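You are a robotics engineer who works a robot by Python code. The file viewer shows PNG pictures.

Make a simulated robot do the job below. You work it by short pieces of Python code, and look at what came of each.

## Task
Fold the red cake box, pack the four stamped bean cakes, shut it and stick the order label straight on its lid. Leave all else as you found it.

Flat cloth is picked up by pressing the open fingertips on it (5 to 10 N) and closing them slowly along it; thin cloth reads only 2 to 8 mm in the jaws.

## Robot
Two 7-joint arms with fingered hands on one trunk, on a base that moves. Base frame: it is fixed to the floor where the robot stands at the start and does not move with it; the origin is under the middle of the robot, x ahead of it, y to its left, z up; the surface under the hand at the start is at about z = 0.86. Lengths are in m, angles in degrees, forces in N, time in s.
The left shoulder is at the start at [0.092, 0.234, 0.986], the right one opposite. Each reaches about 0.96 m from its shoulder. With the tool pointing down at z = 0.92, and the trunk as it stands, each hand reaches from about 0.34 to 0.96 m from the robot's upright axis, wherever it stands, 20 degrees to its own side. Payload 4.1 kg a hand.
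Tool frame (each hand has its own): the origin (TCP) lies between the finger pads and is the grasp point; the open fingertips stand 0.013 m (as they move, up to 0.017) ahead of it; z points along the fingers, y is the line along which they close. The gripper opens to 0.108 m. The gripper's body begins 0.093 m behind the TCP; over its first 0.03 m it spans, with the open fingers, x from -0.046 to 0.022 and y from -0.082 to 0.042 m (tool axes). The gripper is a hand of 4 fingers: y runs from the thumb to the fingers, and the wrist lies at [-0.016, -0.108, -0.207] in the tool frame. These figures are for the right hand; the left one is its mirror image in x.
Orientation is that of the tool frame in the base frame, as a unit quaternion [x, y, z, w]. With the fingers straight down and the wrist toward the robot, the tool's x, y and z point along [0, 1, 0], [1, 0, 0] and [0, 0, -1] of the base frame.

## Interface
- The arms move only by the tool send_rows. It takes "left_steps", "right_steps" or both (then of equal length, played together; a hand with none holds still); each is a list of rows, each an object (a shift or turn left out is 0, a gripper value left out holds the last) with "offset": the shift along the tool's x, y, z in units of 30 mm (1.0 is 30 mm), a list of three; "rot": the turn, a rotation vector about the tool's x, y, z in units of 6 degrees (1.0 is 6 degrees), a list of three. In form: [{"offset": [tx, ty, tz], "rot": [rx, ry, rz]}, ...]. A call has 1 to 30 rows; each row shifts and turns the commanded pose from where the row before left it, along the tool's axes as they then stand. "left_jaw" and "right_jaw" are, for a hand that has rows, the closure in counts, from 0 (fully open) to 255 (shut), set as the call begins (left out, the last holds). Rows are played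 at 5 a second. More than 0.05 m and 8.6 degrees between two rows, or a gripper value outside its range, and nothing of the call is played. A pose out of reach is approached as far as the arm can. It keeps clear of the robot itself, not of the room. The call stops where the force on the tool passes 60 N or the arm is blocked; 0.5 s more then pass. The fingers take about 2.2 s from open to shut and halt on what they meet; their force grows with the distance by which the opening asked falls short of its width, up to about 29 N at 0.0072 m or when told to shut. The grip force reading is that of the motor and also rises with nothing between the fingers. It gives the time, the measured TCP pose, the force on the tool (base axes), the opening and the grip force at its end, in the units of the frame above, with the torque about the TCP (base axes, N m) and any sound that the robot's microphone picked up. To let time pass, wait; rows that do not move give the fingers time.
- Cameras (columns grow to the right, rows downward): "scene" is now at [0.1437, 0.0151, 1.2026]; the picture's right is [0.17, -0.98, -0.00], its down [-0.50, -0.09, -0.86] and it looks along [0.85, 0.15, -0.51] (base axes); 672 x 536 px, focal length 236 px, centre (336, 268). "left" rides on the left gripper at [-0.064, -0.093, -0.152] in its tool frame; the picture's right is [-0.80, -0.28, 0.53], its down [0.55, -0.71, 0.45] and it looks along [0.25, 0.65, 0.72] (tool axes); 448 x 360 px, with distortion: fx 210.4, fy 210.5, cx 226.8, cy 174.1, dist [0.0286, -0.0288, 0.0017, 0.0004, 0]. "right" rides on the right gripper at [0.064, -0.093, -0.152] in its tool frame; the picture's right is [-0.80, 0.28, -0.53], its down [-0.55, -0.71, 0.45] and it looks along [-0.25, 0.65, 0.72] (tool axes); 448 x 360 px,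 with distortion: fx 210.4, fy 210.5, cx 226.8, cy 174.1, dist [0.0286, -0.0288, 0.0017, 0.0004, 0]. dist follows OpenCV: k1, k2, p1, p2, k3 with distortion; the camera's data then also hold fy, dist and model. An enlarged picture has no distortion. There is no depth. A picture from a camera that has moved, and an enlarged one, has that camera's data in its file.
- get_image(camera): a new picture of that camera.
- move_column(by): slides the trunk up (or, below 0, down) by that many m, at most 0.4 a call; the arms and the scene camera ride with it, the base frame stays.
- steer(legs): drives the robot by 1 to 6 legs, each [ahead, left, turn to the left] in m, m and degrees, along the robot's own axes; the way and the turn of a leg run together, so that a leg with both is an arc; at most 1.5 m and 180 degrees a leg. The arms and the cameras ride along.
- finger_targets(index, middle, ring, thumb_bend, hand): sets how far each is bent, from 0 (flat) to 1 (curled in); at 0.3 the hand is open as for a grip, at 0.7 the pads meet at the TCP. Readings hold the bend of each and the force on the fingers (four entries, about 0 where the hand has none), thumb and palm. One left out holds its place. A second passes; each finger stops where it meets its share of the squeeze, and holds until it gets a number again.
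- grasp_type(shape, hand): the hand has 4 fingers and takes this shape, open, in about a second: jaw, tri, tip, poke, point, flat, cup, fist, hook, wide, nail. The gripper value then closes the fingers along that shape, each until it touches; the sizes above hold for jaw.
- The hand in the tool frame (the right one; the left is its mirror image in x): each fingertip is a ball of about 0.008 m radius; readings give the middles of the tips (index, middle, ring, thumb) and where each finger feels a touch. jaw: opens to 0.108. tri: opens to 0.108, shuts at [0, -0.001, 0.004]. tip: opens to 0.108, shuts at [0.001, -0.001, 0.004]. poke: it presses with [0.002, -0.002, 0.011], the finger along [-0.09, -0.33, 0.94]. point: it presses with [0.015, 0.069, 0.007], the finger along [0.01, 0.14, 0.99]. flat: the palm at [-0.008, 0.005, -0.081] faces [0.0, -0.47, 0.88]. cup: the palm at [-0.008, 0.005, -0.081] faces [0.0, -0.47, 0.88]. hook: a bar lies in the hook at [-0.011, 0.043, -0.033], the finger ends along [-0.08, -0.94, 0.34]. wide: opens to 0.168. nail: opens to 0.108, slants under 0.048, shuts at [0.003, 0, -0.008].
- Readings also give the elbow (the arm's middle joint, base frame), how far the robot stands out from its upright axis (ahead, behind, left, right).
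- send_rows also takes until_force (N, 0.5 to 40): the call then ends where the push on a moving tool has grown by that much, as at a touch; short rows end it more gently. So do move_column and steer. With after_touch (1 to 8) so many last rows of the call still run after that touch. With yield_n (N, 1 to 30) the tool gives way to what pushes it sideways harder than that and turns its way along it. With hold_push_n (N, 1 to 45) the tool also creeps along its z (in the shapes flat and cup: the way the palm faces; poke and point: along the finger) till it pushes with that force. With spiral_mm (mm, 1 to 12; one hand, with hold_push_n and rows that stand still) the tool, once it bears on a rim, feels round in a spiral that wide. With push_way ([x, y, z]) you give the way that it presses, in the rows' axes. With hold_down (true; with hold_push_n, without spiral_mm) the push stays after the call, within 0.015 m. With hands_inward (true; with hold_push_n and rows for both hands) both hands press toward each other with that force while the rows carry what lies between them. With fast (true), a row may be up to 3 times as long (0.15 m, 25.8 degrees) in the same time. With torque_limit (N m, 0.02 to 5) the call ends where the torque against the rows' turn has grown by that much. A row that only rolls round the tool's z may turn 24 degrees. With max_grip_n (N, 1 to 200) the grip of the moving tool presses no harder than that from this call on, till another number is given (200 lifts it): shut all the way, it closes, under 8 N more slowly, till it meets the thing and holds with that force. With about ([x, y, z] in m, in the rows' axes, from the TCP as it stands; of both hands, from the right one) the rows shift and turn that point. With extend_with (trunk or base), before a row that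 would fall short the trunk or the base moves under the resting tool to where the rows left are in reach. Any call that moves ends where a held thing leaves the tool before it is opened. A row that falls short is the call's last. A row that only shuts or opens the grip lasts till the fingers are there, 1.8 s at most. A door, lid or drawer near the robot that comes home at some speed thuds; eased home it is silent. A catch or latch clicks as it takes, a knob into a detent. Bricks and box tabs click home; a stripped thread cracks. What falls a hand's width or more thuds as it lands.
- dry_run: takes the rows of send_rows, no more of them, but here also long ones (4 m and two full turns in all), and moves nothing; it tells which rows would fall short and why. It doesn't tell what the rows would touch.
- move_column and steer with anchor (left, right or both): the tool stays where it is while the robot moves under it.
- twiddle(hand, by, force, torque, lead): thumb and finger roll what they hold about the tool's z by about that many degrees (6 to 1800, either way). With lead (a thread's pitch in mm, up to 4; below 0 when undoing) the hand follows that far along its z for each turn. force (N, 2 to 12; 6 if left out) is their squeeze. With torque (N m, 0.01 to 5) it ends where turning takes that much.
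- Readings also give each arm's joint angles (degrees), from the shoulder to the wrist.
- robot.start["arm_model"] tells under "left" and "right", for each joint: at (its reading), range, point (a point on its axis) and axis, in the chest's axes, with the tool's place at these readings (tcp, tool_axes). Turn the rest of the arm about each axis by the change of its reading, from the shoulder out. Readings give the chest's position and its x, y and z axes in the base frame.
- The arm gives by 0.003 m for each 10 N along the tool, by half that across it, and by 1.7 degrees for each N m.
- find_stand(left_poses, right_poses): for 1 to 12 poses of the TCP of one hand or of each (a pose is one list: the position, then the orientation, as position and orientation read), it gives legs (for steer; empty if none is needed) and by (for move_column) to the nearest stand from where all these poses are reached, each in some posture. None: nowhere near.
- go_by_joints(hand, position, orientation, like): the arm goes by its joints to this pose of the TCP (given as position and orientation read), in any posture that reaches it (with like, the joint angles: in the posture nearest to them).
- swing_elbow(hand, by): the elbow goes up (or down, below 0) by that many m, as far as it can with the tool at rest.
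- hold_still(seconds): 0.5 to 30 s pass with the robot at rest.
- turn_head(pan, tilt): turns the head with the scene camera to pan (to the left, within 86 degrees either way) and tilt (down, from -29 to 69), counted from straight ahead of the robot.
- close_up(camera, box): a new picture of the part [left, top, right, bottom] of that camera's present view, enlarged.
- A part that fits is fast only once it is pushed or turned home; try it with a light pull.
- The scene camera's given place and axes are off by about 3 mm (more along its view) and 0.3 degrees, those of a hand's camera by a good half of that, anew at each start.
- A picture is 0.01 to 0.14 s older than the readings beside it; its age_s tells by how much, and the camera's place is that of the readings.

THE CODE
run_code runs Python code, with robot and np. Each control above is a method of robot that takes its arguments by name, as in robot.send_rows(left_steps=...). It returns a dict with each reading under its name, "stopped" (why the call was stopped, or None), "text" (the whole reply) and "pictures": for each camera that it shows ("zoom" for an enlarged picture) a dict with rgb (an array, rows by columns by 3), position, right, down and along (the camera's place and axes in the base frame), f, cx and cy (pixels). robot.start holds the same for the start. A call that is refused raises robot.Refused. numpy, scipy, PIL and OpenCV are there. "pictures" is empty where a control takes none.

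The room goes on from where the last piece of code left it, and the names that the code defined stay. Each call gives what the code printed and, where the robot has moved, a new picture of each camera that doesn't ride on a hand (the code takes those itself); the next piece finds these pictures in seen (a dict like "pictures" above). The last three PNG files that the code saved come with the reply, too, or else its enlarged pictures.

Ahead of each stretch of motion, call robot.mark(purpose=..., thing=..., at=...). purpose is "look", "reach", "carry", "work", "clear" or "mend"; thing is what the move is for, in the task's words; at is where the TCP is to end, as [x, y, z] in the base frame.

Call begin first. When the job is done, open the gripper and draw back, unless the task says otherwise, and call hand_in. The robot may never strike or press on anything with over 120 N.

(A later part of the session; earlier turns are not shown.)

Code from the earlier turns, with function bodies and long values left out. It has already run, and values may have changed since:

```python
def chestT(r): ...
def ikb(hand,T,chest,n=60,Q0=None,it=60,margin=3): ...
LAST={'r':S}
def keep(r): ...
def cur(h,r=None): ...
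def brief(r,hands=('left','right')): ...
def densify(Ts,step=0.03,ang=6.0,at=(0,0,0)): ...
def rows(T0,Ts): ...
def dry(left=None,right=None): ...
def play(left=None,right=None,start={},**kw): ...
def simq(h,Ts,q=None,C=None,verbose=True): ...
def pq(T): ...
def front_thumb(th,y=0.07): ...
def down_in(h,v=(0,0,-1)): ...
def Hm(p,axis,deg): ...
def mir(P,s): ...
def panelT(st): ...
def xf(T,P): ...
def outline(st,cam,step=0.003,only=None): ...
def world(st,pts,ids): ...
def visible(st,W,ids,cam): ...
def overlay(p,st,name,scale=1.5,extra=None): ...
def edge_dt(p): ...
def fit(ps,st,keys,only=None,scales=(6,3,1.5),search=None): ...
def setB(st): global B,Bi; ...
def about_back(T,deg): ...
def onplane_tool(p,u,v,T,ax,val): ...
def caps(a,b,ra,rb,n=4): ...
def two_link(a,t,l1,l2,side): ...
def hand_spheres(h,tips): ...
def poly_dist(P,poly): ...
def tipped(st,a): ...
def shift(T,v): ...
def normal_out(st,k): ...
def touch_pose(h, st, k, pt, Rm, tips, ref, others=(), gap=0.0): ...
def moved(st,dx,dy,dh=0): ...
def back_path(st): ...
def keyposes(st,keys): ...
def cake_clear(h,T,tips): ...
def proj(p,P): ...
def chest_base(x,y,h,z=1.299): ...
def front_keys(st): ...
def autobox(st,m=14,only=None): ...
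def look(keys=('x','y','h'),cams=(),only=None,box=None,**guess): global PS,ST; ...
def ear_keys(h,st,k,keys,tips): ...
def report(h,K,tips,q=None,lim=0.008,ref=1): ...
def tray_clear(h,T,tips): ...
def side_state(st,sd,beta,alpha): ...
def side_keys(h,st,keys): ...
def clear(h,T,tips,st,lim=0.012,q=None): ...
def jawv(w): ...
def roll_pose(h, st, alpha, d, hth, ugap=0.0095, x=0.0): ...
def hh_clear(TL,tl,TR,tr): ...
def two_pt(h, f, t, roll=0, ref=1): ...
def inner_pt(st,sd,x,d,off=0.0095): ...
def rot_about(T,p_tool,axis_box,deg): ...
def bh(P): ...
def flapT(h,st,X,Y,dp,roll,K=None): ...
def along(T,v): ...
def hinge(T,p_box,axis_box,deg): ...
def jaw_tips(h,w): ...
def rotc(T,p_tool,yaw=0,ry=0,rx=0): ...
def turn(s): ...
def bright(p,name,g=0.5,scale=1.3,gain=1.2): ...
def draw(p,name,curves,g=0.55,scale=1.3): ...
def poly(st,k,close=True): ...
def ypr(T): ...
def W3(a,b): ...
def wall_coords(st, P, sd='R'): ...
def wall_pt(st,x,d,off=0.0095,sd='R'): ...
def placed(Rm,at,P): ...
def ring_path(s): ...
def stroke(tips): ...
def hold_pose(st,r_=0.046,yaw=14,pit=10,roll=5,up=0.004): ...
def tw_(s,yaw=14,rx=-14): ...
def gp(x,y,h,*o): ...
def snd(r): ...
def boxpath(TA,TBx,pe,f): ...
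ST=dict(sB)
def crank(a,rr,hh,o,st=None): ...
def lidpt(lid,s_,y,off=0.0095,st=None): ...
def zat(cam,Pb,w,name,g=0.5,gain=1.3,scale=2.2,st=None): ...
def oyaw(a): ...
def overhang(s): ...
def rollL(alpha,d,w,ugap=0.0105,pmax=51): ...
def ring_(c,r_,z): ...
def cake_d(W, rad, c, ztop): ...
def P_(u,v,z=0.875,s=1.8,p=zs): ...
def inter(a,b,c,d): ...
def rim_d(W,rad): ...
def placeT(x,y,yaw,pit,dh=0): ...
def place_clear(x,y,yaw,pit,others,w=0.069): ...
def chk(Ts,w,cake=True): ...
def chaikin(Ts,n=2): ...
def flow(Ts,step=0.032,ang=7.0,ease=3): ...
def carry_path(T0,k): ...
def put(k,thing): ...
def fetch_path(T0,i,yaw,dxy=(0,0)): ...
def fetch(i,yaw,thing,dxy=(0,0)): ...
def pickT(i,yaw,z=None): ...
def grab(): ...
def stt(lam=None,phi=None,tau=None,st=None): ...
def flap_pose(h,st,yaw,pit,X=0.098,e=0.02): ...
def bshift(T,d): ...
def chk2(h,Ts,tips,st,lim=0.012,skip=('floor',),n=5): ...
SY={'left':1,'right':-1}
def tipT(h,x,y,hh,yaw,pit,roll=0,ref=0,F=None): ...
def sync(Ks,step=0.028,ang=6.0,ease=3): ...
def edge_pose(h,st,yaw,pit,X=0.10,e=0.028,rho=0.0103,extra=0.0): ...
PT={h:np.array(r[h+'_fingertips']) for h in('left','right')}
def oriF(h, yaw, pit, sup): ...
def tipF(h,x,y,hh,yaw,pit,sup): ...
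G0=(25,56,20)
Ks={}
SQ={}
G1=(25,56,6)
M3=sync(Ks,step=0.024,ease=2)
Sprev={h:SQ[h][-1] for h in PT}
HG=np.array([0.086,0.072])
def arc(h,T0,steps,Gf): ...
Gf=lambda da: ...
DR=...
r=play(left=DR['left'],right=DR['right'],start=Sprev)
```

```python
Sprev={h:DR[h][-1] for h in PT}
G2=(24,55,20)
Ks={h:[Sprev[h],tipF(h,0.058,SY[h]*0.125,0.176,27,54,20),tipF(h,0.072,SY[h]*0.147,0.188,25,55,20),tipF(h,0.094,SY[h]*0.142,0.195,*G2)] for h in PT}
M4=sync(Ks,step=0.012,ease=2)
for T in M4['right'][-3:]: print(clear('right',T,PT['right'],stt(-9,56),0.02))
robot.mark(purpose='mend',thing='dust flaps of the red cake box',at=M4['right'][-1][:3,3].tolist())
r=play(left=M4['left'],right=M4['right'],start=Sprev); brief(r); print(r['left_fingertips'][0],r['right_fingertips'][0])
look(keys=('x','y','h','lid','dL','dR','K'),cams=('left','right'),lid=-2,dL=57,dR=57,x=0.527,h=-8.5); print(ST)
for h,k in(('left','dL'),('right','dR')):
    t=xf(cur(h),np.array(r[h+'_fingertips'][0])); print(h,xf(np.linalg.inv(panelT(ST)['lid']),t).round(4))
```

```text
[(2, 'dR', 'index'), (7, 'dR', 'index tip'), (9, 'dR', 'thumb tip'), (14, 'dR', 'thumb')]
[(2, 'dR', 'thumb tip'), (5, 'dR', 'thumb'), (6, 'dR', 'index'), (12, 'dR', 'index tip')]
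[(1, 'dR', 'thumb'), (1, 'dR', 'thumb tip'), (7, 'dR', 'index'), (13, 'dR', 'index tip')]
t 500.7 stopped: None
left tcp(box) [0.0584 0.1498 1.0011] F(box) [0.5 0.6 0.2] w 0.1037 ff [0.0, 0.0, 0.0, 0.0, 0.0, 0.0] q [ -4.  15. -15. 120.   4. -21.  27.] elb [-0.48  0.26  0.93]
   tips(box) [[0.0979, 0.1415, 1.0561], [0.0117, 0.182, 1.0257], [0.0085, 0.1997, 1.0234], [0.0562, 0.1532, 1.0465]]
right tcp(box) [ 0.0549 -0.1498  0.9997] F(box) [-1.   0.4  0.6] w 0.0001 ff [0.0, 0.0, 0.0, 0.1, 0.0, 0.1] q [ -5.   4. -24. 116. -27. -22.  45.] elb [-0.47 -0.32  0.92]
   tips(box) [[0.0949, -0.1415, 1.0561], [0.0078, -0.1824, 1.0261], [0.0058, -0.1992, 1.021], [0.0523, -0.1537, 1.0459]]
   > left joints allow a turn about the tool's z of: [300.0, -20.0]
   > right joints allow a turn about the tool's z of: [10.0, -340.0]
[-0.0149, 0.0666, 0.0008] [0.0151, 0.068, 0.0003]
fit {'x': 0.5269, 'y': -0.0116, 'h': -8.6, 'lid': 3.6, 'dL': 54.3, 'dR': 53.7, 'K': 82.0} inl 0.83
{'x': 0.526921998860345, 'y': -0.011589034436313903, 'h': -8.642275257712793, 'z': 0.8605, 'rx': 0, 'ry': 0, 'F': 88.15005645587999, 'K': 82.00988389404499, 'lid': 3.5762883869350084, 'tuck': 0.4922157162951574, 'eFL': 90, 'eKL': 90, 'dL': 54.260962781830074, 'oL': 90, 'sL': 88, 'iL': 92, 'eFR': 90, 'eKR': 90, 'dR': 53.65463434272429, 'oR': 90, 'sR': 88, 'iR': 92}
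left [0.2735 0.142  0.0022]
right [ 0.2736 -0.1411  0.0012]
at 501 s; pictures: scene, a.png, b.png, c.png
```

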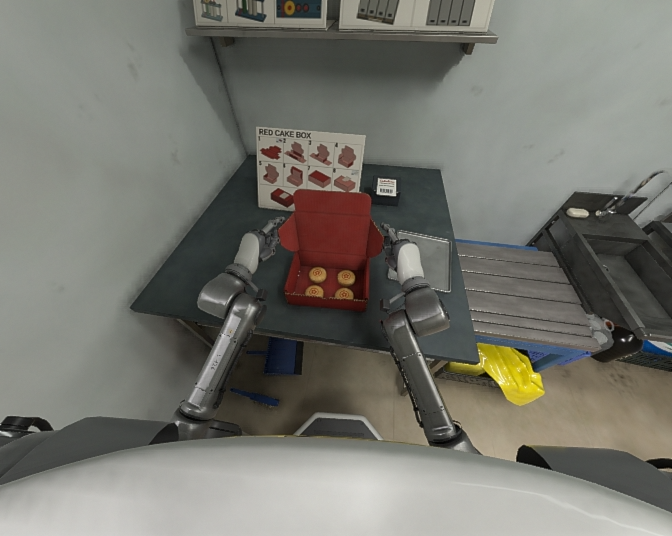

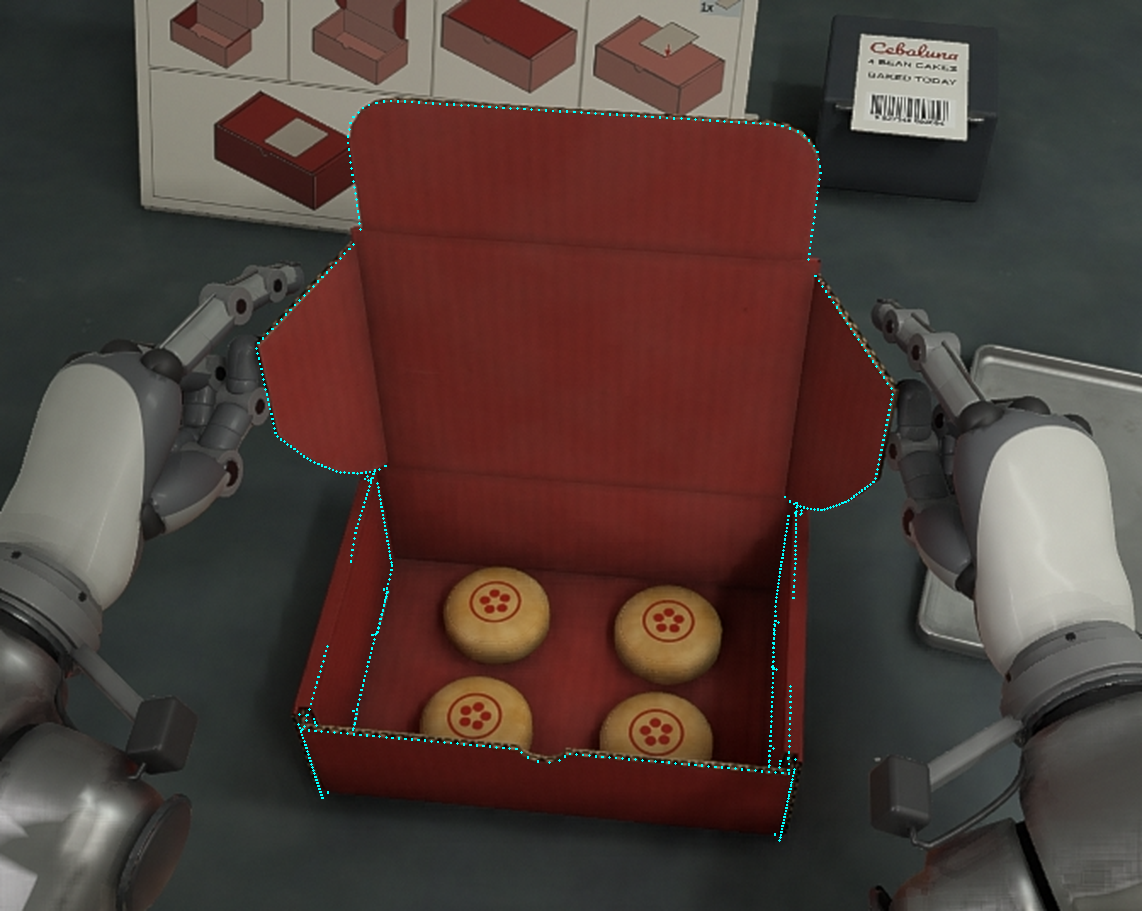

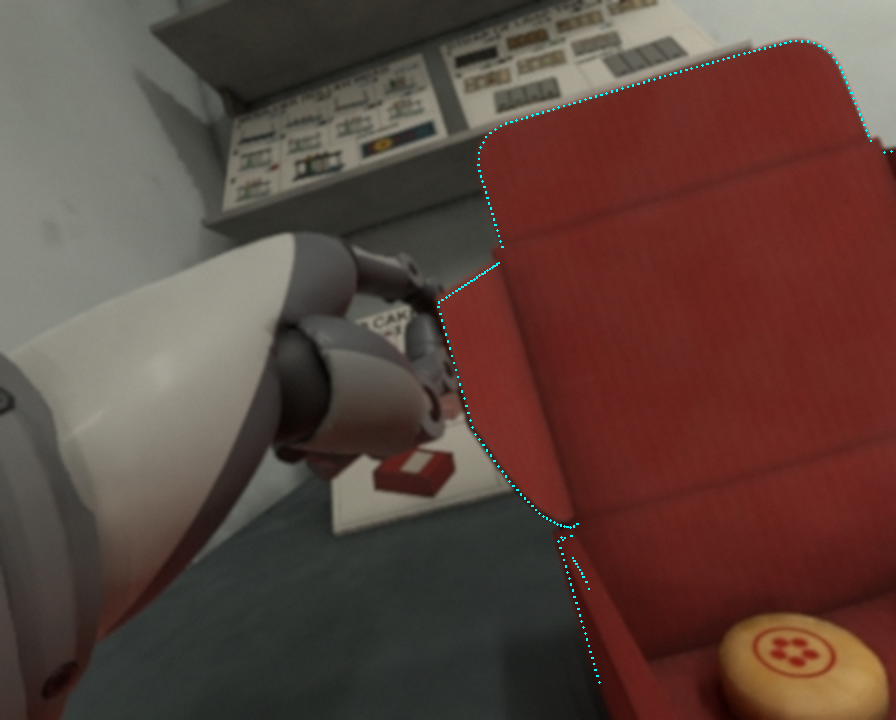

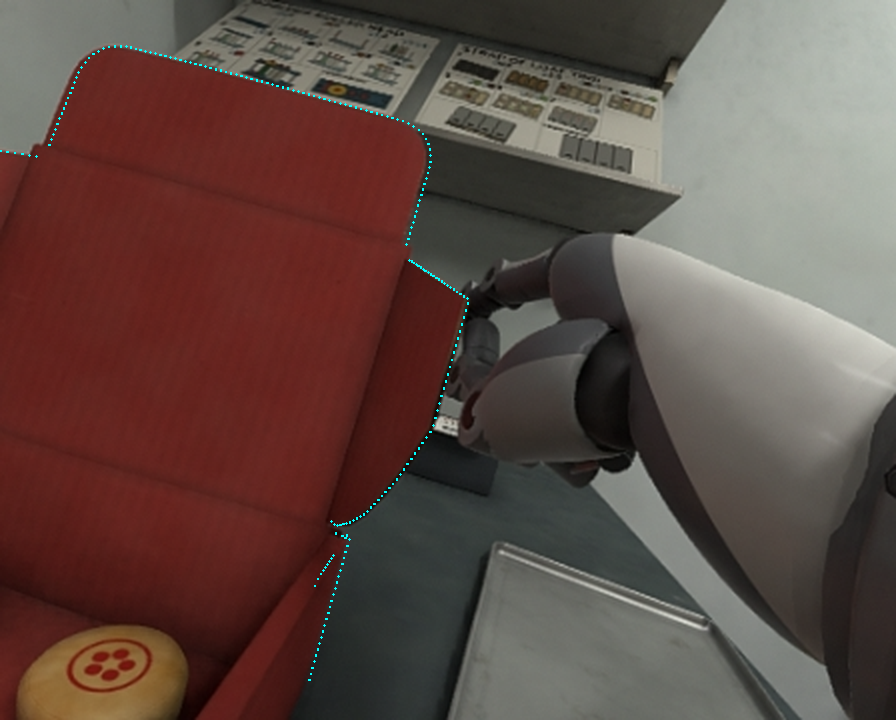

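```python
Sprev={h:M4[h][-1] for h in PT}
Tl=panelT(ST)['lid']
def lidtip(h,X,y,s_,G): return tipF(h,*bh(xf(Tl,[0.15+X,SY[h]*y,s_])),*G)
SQ={h:densify([Sprev[h],lidtip(h,0.124,0.134,0.006,G2),lidtip(h,0.124,0.124,0.0095,G2),lidtip(h,0.124,0.1092,0.0098,G2)],step=0.006) for h in PT}
robot.mark(purpose='work',thing='dust flaps of the red cake box',at=SQ['right'][-1][:3,3].tolist())
r=play(left=SQ['left'],right=SQ['right'],start=Sprev); brief(r); print(r['left_fingertips'][0],r['right_fingertips'][0])
look(keys=('x','y','h','lid','dL','dR'),cams=('left','right'),dL=92,dR=92); print(ST)
for h,k in(('left','dL'),('right','dR')):
    t=xf(cur(h),np.array(r[h+'_fingertips'][0])); print(h,xf(np.linalg.inv(panelT(ST)['lid']),t).round(4))
```

```text
t 502.6 stopped: None
left tcp(box) [0.0508 0.1173 1.0034] F(box) [ 0.2  6.1 -1.5] w 0.1037 ff [5.5, 0.0, 0.1, 0.0, 0.1, 0.0] q [ -4.  10. -17. 120.   0. -23.  26.] elb [-0.49  0.22  0.92]
   tips(box) [[0.0904, 0.1135, 1.06], [0.0033, 0.1497, 1.0278], [0.0003, 0.1667, 1.025], [0.0484, 0.1211, 1.0488]]
right tcp(box) [ 0.046  -0.1186  1.0002] F(box) [ 0.9 -6.1 -1.1] w 0.1038 ff [5.5, 0.0, 0.0, 0.0, 0.0, 0.0] q [ -6.  -2. -26. 115. -34. -22.  46.] elb [-0.47 -0.29  0.92]
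   tips(box) [[0.0881, -0.1152, 1.0561], [-0.0011, -0.151, 1.0267], [-0.0033, -0.1677, 1.0215], [0.0437, -0.1227, 1.0464]]
   > left_touch: [[-0.0176, 0.0709, 0.0035], -, -, -]
   > right_touch: [[0.0165, 0.0715, 0.0025], -, -, -]
   > left joints allow a turn about the tool's z of: [310.0, -20.0]
   > right joints allow a turn about the tool's z of: [0.0, -180.0]
[-0.0122, 0.0681, -0.0012] [0.0106, 0.0693, 0.0]
fit {'x': 0.5296, 'y': -0.013, 'h': -8.4, 'lid': 1.3, 'dL': 90.1, 'dR': 93.1} inl 0.73
{'x': 0.5295808082437021, 'y': -0.012953564408839295, 'h': -8.430596733688871, 'z': 0.8605, 'rx': 0, 'ry': 0, 'F': 88.15005645587999, 'K': 82.00988389404499, 'lid': 1.2785853455906175, 'tuck': 0.4922157162951574, 'eFL': 90, 'eKL': 90, 'dL': 90.1373780998838, 'oL': 90, 'sL': 88, 'iL': 92, 'eFR': 90, 'eKR': 90, 'dR': 93.07145093143144, 'oR': 90, 'sR': 88, 'iR': 92}
left [0.2765 0.1141 0.014 ]
right [ 0.2722 -0.1146  0.0167]
at 503 s; pictures: scene, a.png, b.png, c.png
```

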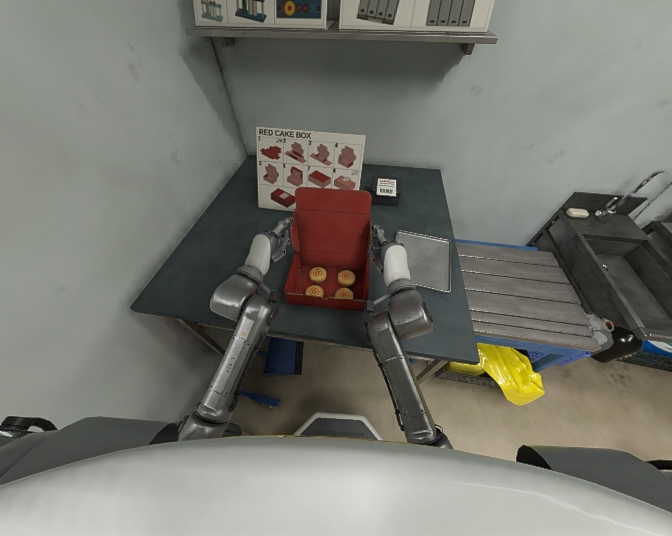

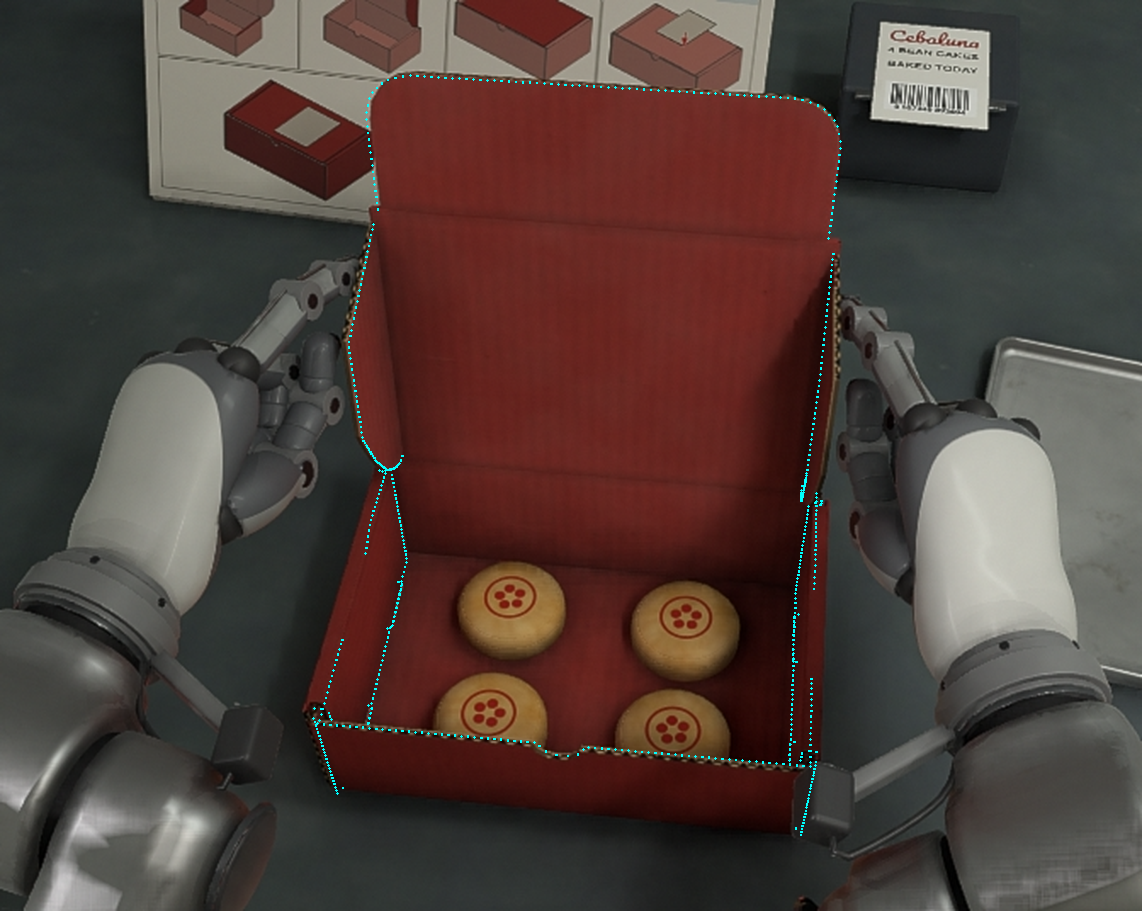

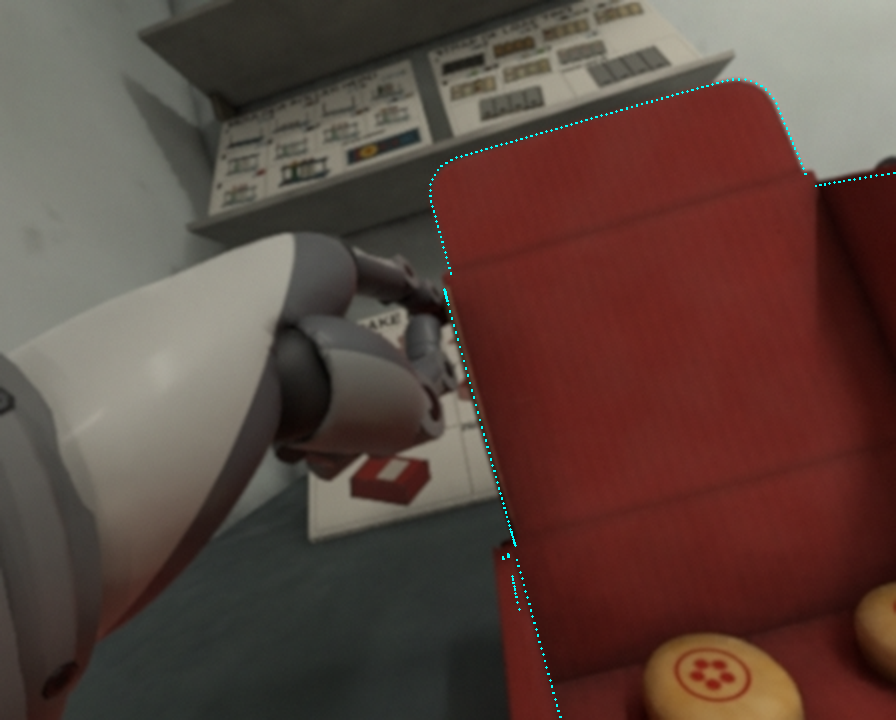

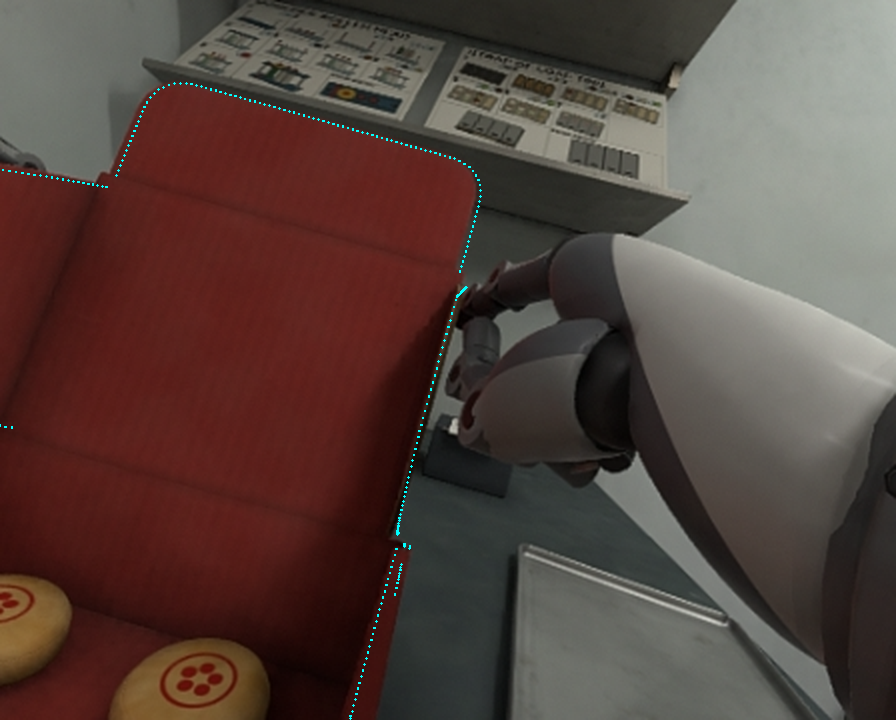

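```python
Sprev={h:SQ[h][-1] for h in PT}
HG=np.array([0.082,0.072])
Gf=lambda da:(24+max(da-12,0)*0.12,55,20)
DR={h:arc(h,Sprev[h],[(0,0.002,0.001),(1.5,0.0035,0.0012),(4.5,0.004,0.0012),(8.5,0.004,0.0012),(13,0.004,0.0012),(17.5,0.004,0.0012),(21.5,0.004,0.0012),(24,0.004,0.0012)],Gf) for h in PT}
dry(left=DR['left'],right=DR['right'])
robot.mark(purpose='work',thing='lid of the red cake box',at=DR['right'][-1][:3,3].tolist())
r=play(left=DR['left'],right=DR['right'],start=Sprev); brief(r); print(r['left_fingertips'][0],r['right_fingertips'][0])
look(keys=('x','y','h','lid','dL','dR','K'),cams=('left','right'),lid=18,K=86,dL=96,dR=96); print(ST)
for h,k in(('left','dL'),('right','dR')):
    t=xf(cur(h),np.array(r[h+'_fingertips'][0])); print(h,xf(np.linalg.inv(panelT(ST)['lid']),t).round(4))
```

```text
every row is in reach
left fingertips at the last pose, as now bent (base frame): [[0.582, 0.091, 1.044], [0.503, 0.144, 1.012], [0.504, 0.161, 1.01], [0.542, 0.107, 1.033]]
right fingertips at the last pose, as now bent (base frame): [[0.55, -0.127, 1.045], [0.459, -0.152, 1.014], [0.454, -0.17, 1.009], [0.506, -0.13, 1.034]]
t 504.7 stopped: None
left tcp(box) [-0.0009  0.1159  0.9888] F(box) [-0.3  0.8  0.3] w 0.1037 ff [1.1, 0.0, 0.0, 0.0, 0.1, 0.1] q [-12.  12. -19. 125.   1. -19.  25.] elb [-0.54  0.24  0.93]
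   tips(box) [[0.0335, 0.102, 1.0401], [-0.0474, 0.1498, 1.0131], [-0.0499, 0.1669, 1.0104], [-0.0038, 0.1203, 1.0355]]
right tcp(box) [-0.0051 -0.1176  0.9875] F(box) [-1.1 -1.   0.5] w 0.0 ff [1.2, 0.1, 0.0, 0.0, 0.1, 0.1] q [-14.  -0. -29. 118. -35. -18.  45.] elb [-0.53 -0.29  0.92]
   tips(box) [[0.0303, -0.1034, 1.0409], [-0.0515, -0.1511, 1.0139], [-0.0532, -0.1679, 1.0087], [-0.0076, -0.1215, 1.0337]]
   > left_touch: [[-0.0242, 0.0652, 0.0067], -, -, -]
   > right_touch: [[0.0235, 0.0682, 0.0055], -, -, -]
   > left joints allow a turn about the tool's z of: [190.0, -20.0]
   > right joints allow a turn about the tool's z of: [0.0, -170.0]
[-0.0197, 0.0601, 0.0017] [0.02, 0.0625, 0.0008]
fit {'x': 0.5318, 'y': -0.0108, 'h': -9.2, 'lid': -4.5, 'dL': 101.4, 'dR': 95.9, 'K': 88.0} inl 0.80
{'x': 0.5317573078115961, 'y': -0.010777268864547298, 'h': -9.208041389924368, 'z': 0.8605, 'rx': 0, 'ry': 0, 'F': 88.15005645587999, 'K': 88.01491767819428, 'lid': -4.477109260194782, 'tuck': 0.4922157162951574, 'eFL': 90, 'eKL': 90, 'dL': 101.40266219279822, 'oL': 90, 'sL': 88, 'iL': 92, 'eFR': 90, 'eKR': 90, 'dR': 95.89575121863797, 'oR': 90, 'sR': 88, 'iR': 92}
left [0.2504 0.1    0.061 ]
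right [ 0.2512 -0.1055  0.0614]
at 505 s; pictures: scene, a.png, b.png, c.png
```

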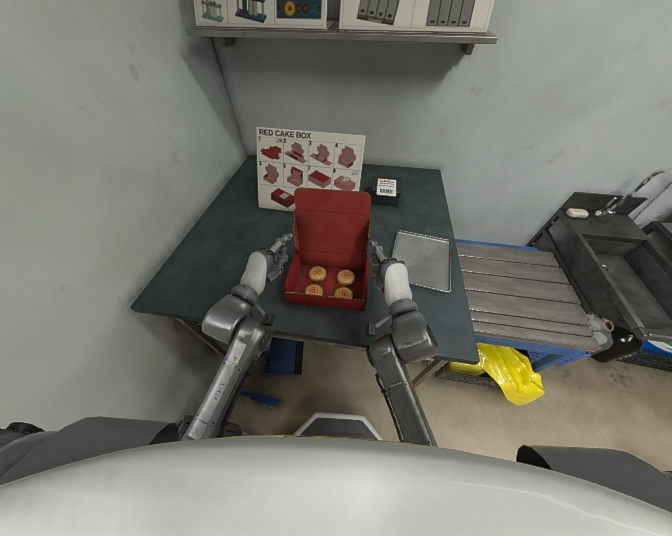

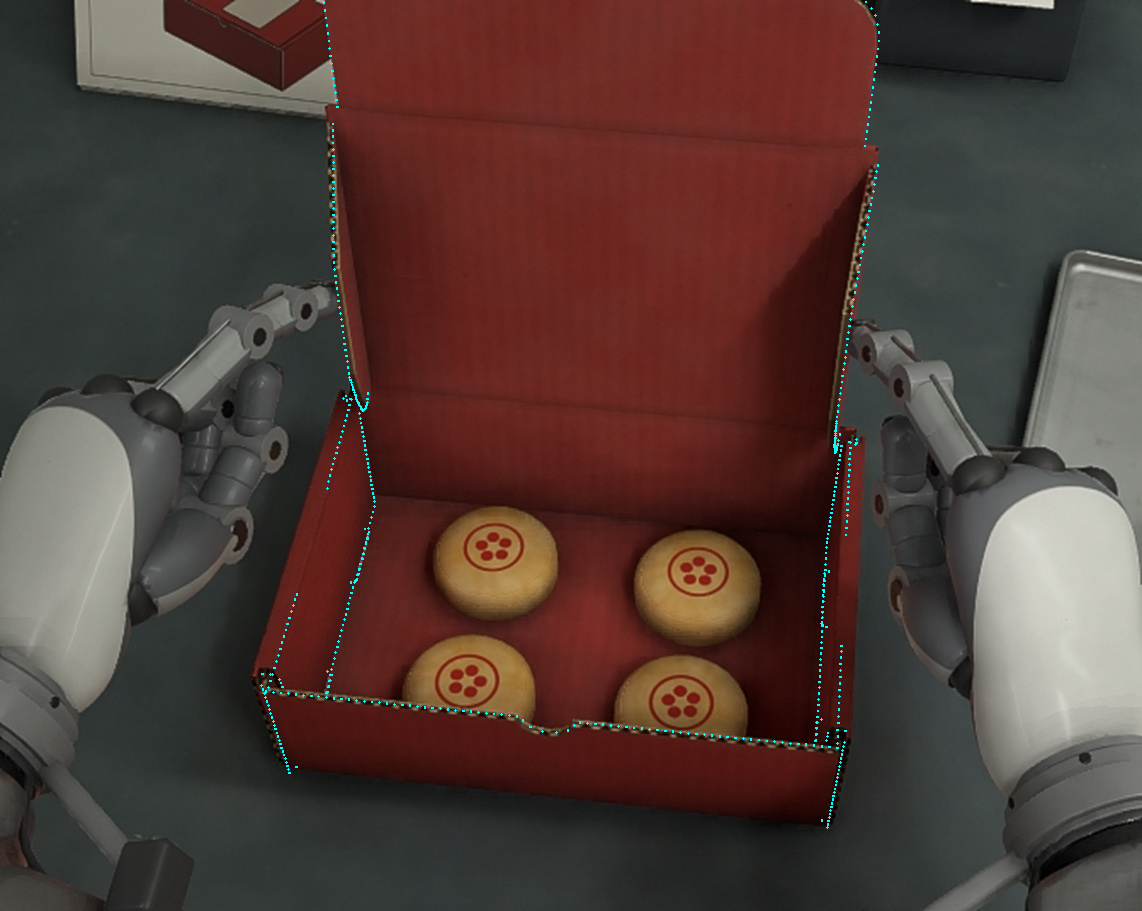

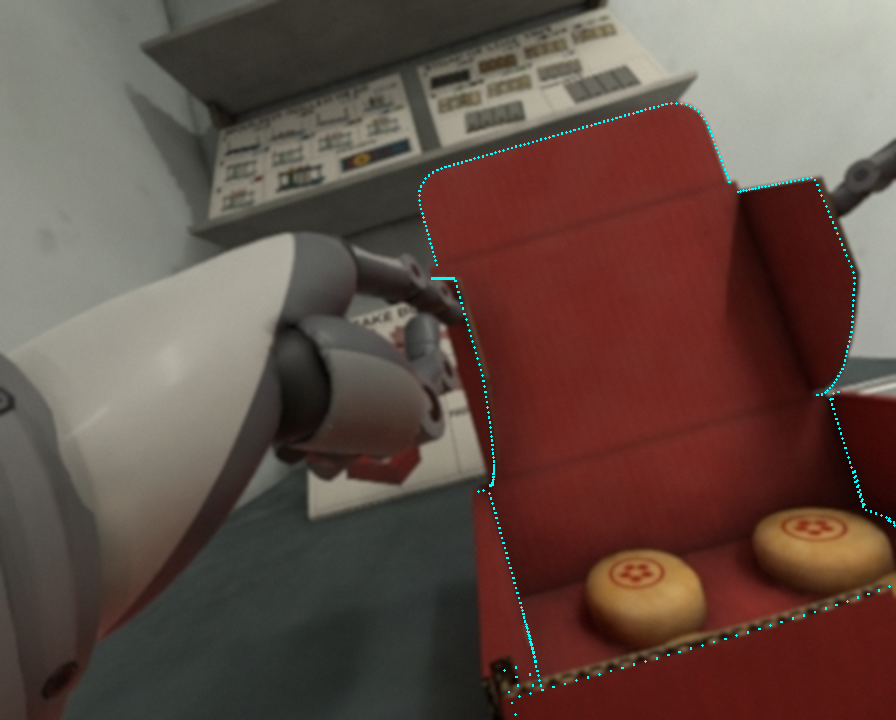

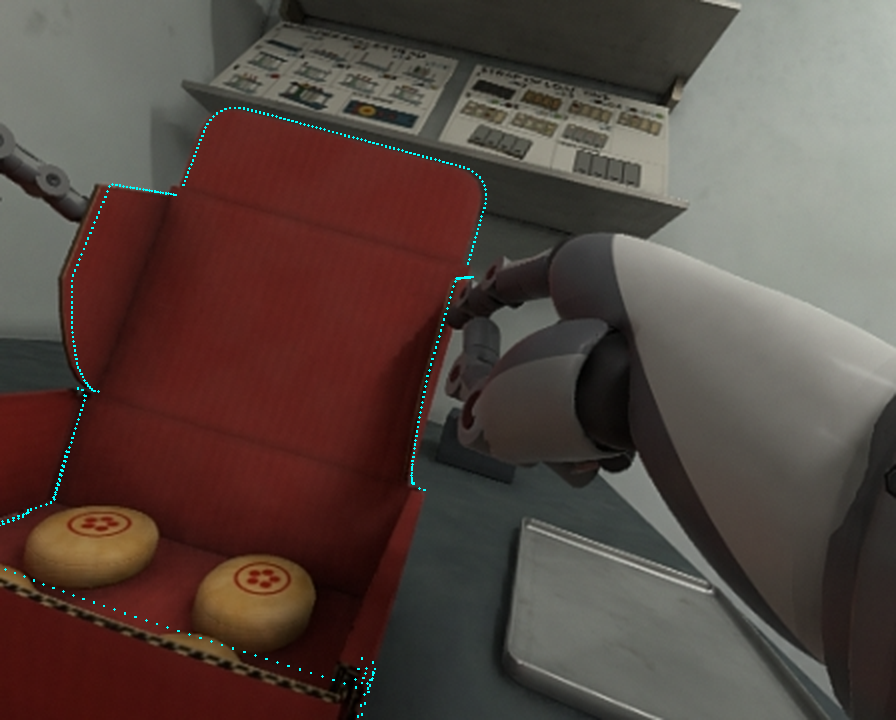

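```python
ST.update(x=0.5295,y=-0.0115,h=-8.9,K=83.0,lid=1.0,dL=100,dR=100); setB(ST)
look(keys=('x','y','h','lid','dL','dR'),cams=('left','right')); 
def pinchT(st,X=0.105,s_=0.043,beta=25,off=0.0):
    b=np.radians(beta); y=np.array([0,0,1.]); z=np.array([-np.cos(b),np.sin(b),0]); T=np.eye(4); T[:3,:3]=np.c_[np.cross(y,z),y,z]
    T[:3,3]=np.array([0.15+X,-(0.1075+s_),off])-T[:3,:3]@[0,0,0.003]
    return panelT(st)['dR']@T
for beta in (10,20,30):
    print('beta',beta)
    Ts=[pinchT(stt(l,94),beta=beta) for l in(-5,10,25,40,52)]
    for l,T in zip((-5,10,25,40,52),Ts): print(l,bh(T[:3,3]),[c for c in clear('right',T,jaw_tips('right',0.003),stt(l,94),0.015) if c[1]!='dR'])
    print('open',clear('right',Ts[0],jaw_tips('right',0.09),stt(-5,57),0.015))
    simq('right',densify([cur('right'),bshift(Ts[0],(-0.02,-0.05,0.05))]+Ts,step=0.02))
```

```text
fit {'x': 0.5294, 'y': -0.0099, 'h': -9.2, 'lid': 0.8, 'dL': 96.8, 'dR': 90.6} inl 0.76
beta 10
-5 [ 0.0521 -0.1045  0.1838] []
10 [ 0.0244 -0.1045  0.1712] []
25 [ 0.0009 -0.1045  0.1519] []
40 [-0.0168 -0.1045  0.1272] []
52 [-0.0259 -0.1045  0.1047] []
open [(3, 'lid', 'ring'), (3, 'lid', 'ring tip'), (5, 'tuck', 'ring'), (7, 'tuck', 'palm'), (8, 'dR', 'thumb'), (10, 'dR', 'thumb tip')]
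    [ -9.   8. -32. 121. -30. -25.  46.] [-0.49 -0.36  0.92]
    [ 15.  42. -44. 131.   2. -40.  43.] [-0.33 -0.54  1.02]
    [ 47.  63. -60. 131.  43. -37.  26.] [-0.21 -0.6   1.21]
    [ 75.  64. -72. 121.  92. -48. -12.] [-0.15 -0.56  1.34]
    [ 72.  55. -78. 120.  73. -43.  -3.] [-0.12 -0.52  1.29]
    [ 54.  54. -78. 133.  18. -52.  14.] [-0.16 -0.55  1.19]
    [ 32.  46. -80. 126. -31. -51.  13.] [-0.25 -0.54  1.07]
    [ 32.  46. -80. 126. -31. -51.  13.] [-0.25 -0.54  1.07]
beta 20
-5 [ 0.0515 -0.1044  0.1837] []
10 [ 0.0239 -0.1044  0.171 ] []
25 [ 0.0005 -0.1044  0.1516] []
40 [-0.0171 -0.1044  0.1268] []
52 [-0.0261 -0.1044  0.1042] []
open [(4, 'lid', 'ring tip'), (6, 'lid', 'ring'), (7, 'dR', 'thumb'), (10, 'dR', 'thumb tip'), (12, 'tuck', 'ring')]
    [ -9.   8. -32. 120. -31. -24.  45.] [-0.5  -0.35  0.92]
    [ 14.  40. -43. 131.  -3. -41.  41.] [-0.34 -0.53  1.01]
    [ 42.  61. -58. 133.  32. -41.  27.] [-0.22 -0.6   1.18]
    [ 72.  65. -72. 128.  74. -46.  -4.] [-0.16 -0.57  1.32]
    [ 66.  55. -75. 125.  54. -47.   4.] [-0.13 -0.53  1.26]
    [ 47.  51. -77. 133.   4. -56.  11.] [-0.18 -0.54  1.15]
    [ 26.  44. -77. 121. -46. -48.  13.] [-0.28 -0.54  1.05]
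    [ 26.  44. -77. 121. -46. -48.  13.] [-0.28 -0.54  1.05]
beta 30
-5 [ 0.0511 -0.1044  0.1835] []
10 [ 0.0235 -0.1044  0.1707] []
25 [ 0.0002 -0.1044  0.1512] []
40 [-0.0173 -0.1044  0.1263] []
52 [-0.0262 -0.1044  0.1037] []
open [(6, 'dR', 'thumb'), (7, 'lid', 'ring tip'), (9, 'dR', 'thumb tip'), (10, 'lid', 'ring')]
    [-10.   7. -31. 120. -31. -23.  45.] [-0.5  -0.35  0.92]
    [ 12.  38. -43. 130.  -8. -41.  39.] [-0.35 -0.52  1.  ]
    [ 38.  58. -56. 135.  21. -45.  27.] [-0.23 -0.59  1.15]
    [ 66.  65. -70. 133.  56. -48.   2.] [-0.17 -0.58  1.29]
    [ 60.  54. -73. 128.  37. -51.   6.] [-0.14 -0.54  1.23]
    [ 40.  48. -76. 132. -11. -57.   8.] [-0.21 -0.54  1.11]
    [ 21.  41. -74. 115. -63. -45.  17.] [-0.3  -0.53  1.02]
    [ 21.  41. -74. 115. -63. -45.  17.] [-0.3  -0.53  1.02]
at 506 s; pictures: a.png, b.png, c.png
```

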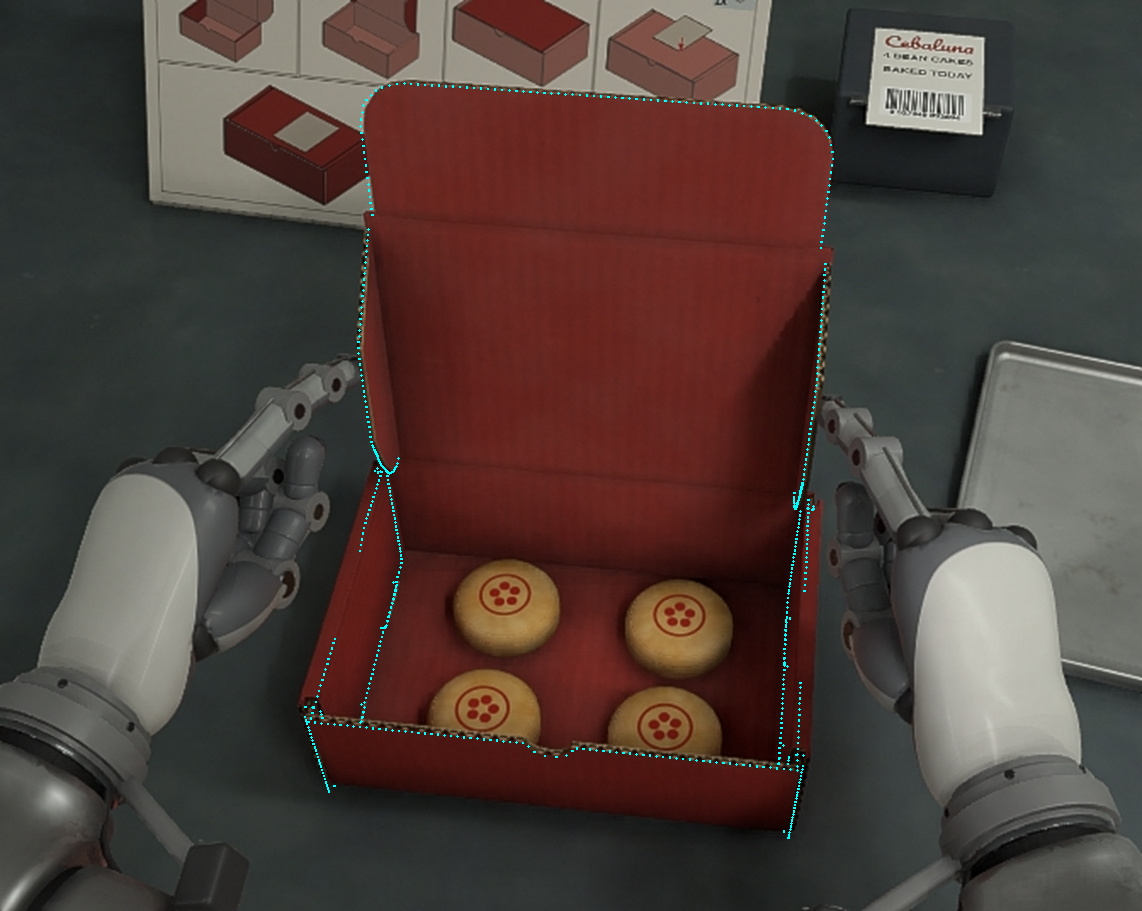

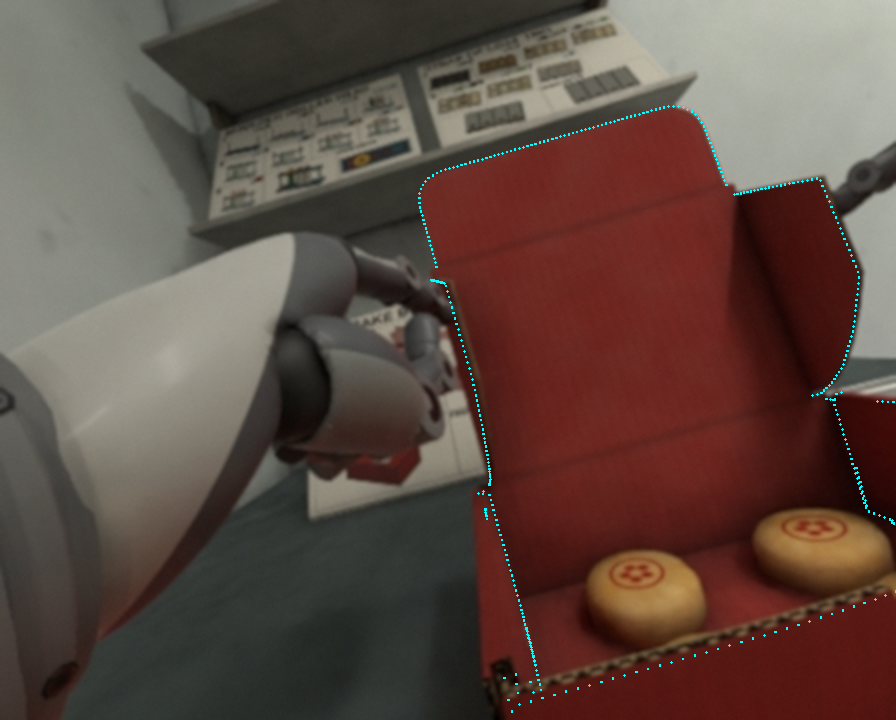

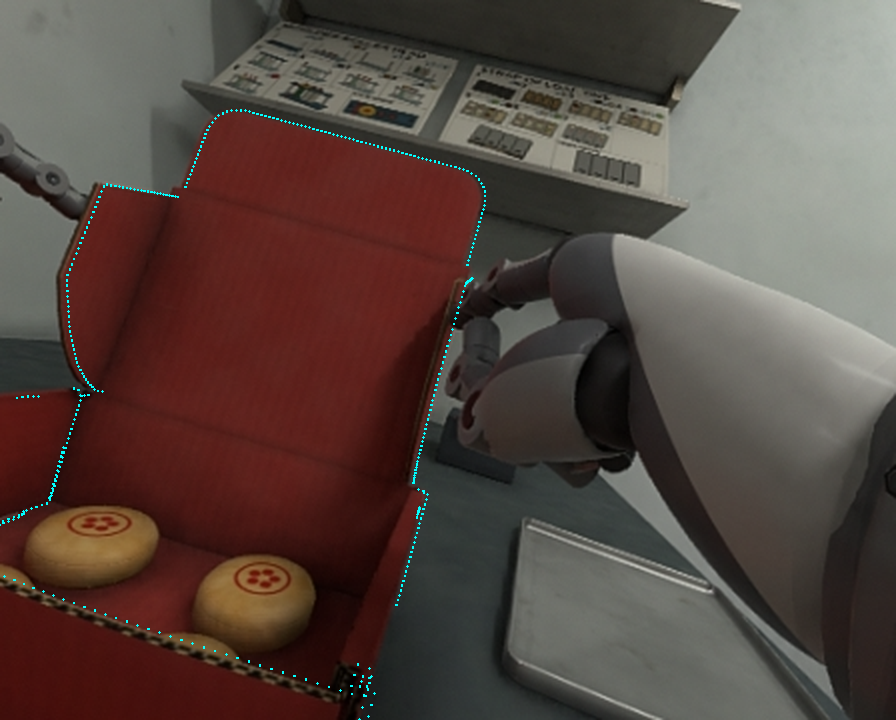

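```python
print(LAST['r']['left_fingertips'],LAST['r']['right_fingertips'])
PT={'left':np.array([[-0.015,0.067,0.0003],[0.0109,-0.0082,-0.0603],[0.0271,-0.0105,-0.068],[-0.0113,0.0336,-0.0287]]),'right':np.array([[0.015,0.067,0.0003],[-0.0093,-0.0075,-0.0603],[-0.0266,-0.0111,-0.0668],[0.0113,0.0339,-0.0296]])}
ST.update(y=-0.0108,h=-9.0); setB(ST)
LAM=-5.5
def tuck_push(h,st,y,yaw,pit,sup=0,e=0.021,rho=0.0085):
    Tp=panelT(st)['tuck']; tau=st['tuck']; Rm=oriF(h,yaw,pit,sup); u=Rm@np.array([0,0.14,0.99]); sl=np.degrees(np.arctan2(-u[2],u[0]))
    lam=st['lid']+st['K']-90
    if lam+tau<=90-sl:
        E=bh(xf(Tp,[0.369,y,0])); a=np.radians(sl); n=np.array([np.sin(a),0,np.cos(a)]); t=E+e*u/np.hypot(u[0],u[2])+rho*n
    else:
        t=bh(xf(Tp,[0.369-e,y+e*u[1]/np.hypot(u[0],u[2]),-0.009]))
    return tipF(h,*t,yaw,pit,sup)
for XS,pl,yl in((0.13,60,32),(0.125,64,32),(0.13,58,40)):
    SUP=tipF('left',*bh(xf(panelT(stt(LAM))['lid'],[0.15+XS,0.012,0.0092])),yl,pl,0)
    print('support',XS,pl,yl,bh(xf(SUP,PT['left'][0])))
    qL=ikb('left',SUP,chestT(LAST['r']),Q0=[LAST['r']['left_joint angles']])[0]
    for tau in(0,20,40,55,70,80,100):
        s=stt(LAM,56,tau); T=tuck_push('right',s,-0.028,28,35)
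        print('  ',tau,bh(xf(T,PT['right'][0])),'R',clear('right',T,PT['right'],s,0.008)[:3],'L',[c for c in clear('left',SUP,PT['left'],s,0.012,q=qL[0]) if c[1]!='lid'][:3],hh_clear(SUP,PT['left'],T,PT['right']))
```

```text
[[-0.0197, 0.0601, 0.0017], [0.0113, -0.0082, -0.0609], [0.0271, -0.0105, -0.068], [-0.0113, 0.0343, -0.03]] [[0.02, 0.0625, 0.0008], [-0.0101, -0.0073, -0.0618], [-0.0266, -0.0111, -0.0668], [0.0113, 0.0339, -0.0296]]
support 0.13 60 32 [0.0892 0.012  0.2027]
   0 [ 0.1268 -0.0209  0.2796] R [(-3, 'tuck', 'index'), (-3, 'tuck', 'ring'), (-2, 'tuck', 'middle')] L [] (0.076, 'index tip', 'index tip')
   20 [ 0.1032 -0.0209  0.2778] R [(-3, 'tuck', 'index'), (-2, 'tuck', 'middle'), (-2, 'tuck', 'ring')] L [] (0.067, 'index tip', 'index tip')
   40 [ 0.0818 -0.0209  0.268 ] R [(-3, 'tuck', 'index'), (-2, 'tuck', 'middle'), (-2, 'tuck', 'ring')] L [] (0.057, 'index', 'index tip')
   55 [ 0.0705 -0.0209  0.2601] R [(-4, 'tuck', 'ring'), (-3, 'tuck', 'middle'), (-1, 'tuck', 'index tip')] L [] (0.05, 'index', 'index tip')
   70 [ 0.0618 -0.0209  0.2511] R [(-2, 'tuck', 'ring'), (-1, 'tuck', 'index tip'), (0, 'tuck', 'middle')] L [] (0.045, 'index', 'index tip')
   80 [ 0.0575 -0.0209  0.244 ] R [(0, 'tuck', 'index tip'), (1, 'tuck', 'ring'), (3, 'tuck', 'middle')] L [(6, 'tuck', 'index')] (0.041, 'index', 'index tip')
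   100 [ 0.0528 -0.0209  0.228 ] R [(-1, 'tuck', 'index tip'), (6, 'tuck', 'index')] L [(-11, 'tuck', 'index'), (-7, 'tuck', 'middle'), (-5, 'tuck', 'ring')] (0.035, 'index', 'index tip')
support 0.125 64 32 [0.0887 0.012  0.1978]
   0 [ 0.1268 -0.0209  0.2796] R [(-3, 'tuck', 'index'), (-3, 'tuck', 'ring'), (-2, 'tuck', 'middle')] L [] (0.08, 'index tip', 'index tip')
   20 [ 0.1032 -0.0209  0.2778] R [(-3, 'tuck', 'index'), (-2, 'tuck', 'middle'), (-2, 'tuck', 'ring')] L [] (0.072, 'index tip', 'index tip')
   40 [ 0.0818 -0.0209  0.268 ] R [(-3, 'tuck', 'index'), (-2, 'tuck', 'middle'), (-2, 'tuck', 'ring')] L [] (0.061, 'index', 'index tip')
   55 [ 0.0705 -0.0209  0.2601] R [(-4, 'tuck', 'ring'), (-3, 'tuck', 'middle'), (-1, 'tuck', 'index tip')] L [] (0.055, 'index', 'index tip')
   70 [ 0.0618 -0.0209  0.2511] R [(-2, 'tuck', 'ring'), (-1, 'tuck', 'index tip'), (0, 'tuck', 'middle')] L [] (0.049, 'index', 'index tip')
   80 [ 0.0575 -0.0209  0.244 ] R [(0, 'tuck', 'index tip'), (1, 'tuck', 'ring'), (3, 'tuck', 'middle')] L [] (0.045, 'index', 'index tip')
   100 [ 0.0528 -0.0209  0.228 ] R [(-1, 'tuck', 'index tip'), (6, 'tuck', 'index')] L [(-2, 'tuck', 'index'), (2, 'tuck', 'middle'), (4, 'tuck', 'ring')] (0.037, 'index', 'index tip')
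support 0.13 58 40 [0.0892 0.012  0.2027]
   0 [ 0.1268 -0.0209  0.2796] R [(-3, 'tuck', 'index'), (-3, 'tuck', 'ring'), (-2, 'tuck', 'middle')] L [(5, 'dL', 'palm')] (0.076, 'index tip', 'index tip')
   20 [ 0.1032 -0.0209  0.2778] R [(-3, 'tuck', 'index'), (-2, 'tuck', 'middle'), (-2, 'tuck', 'ring')] L [(5, 'dL', 'palm')] (0.067, 'index tip', 'index tip')
   40 [ 0.0818 -0.0209  0.268 ] R [(-3, 'tuck', 'index'), (-2, 'tuck', 'middle'), (-2, 'tuck', 'ring')] L [(5, 'dL', 'palm')] (0.057, 'index', 'index tip')
   55 [ 0.0705 -0.0209  0.2601] R [(-4, 'tuck', 'ring'), (-3, 'tuck', 'middle'), (-1, 'tuck', 'index tip')] L [(5, 'dL', 'palm')] (0.051, 'index', 'index tip')
   70 [ 0.0618 -0.0209  0.2511] R [(-2, 'tuck', 'ring'), (-1, 'tuck', 'index tip'), (0, 'tuck', 'middle')] L [(5, 'dL', 'palm'), (10, 'tuck', 'index')] (0.046, 'index', 'index tip')
   80 [ 0.0575 -0.0209  0.244 ] R [(0, 'tuck', 'index tip'), (1, 'tuck', 'ring'), (3, 'tuck', 'middle')] L [(4, 'tuck', 'index'), (5, 'dL', 'palm'), (5, 'tuck', 'middle')] (0.043, 'index', 'index tip')
   100 [ 0.0528 -0.0209  0.228 ] R [(-1, 'tuck', 'index tip'), (6, 'tuck', 'index')] L [(-12, 'tuck', 'index'), (-9, 'tuck', 'middle'), (-7, 'tuck', 'palm')] (0.037, 'index', 'index tip')
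at 506 s; pictures: none, as the robot has not moved
```

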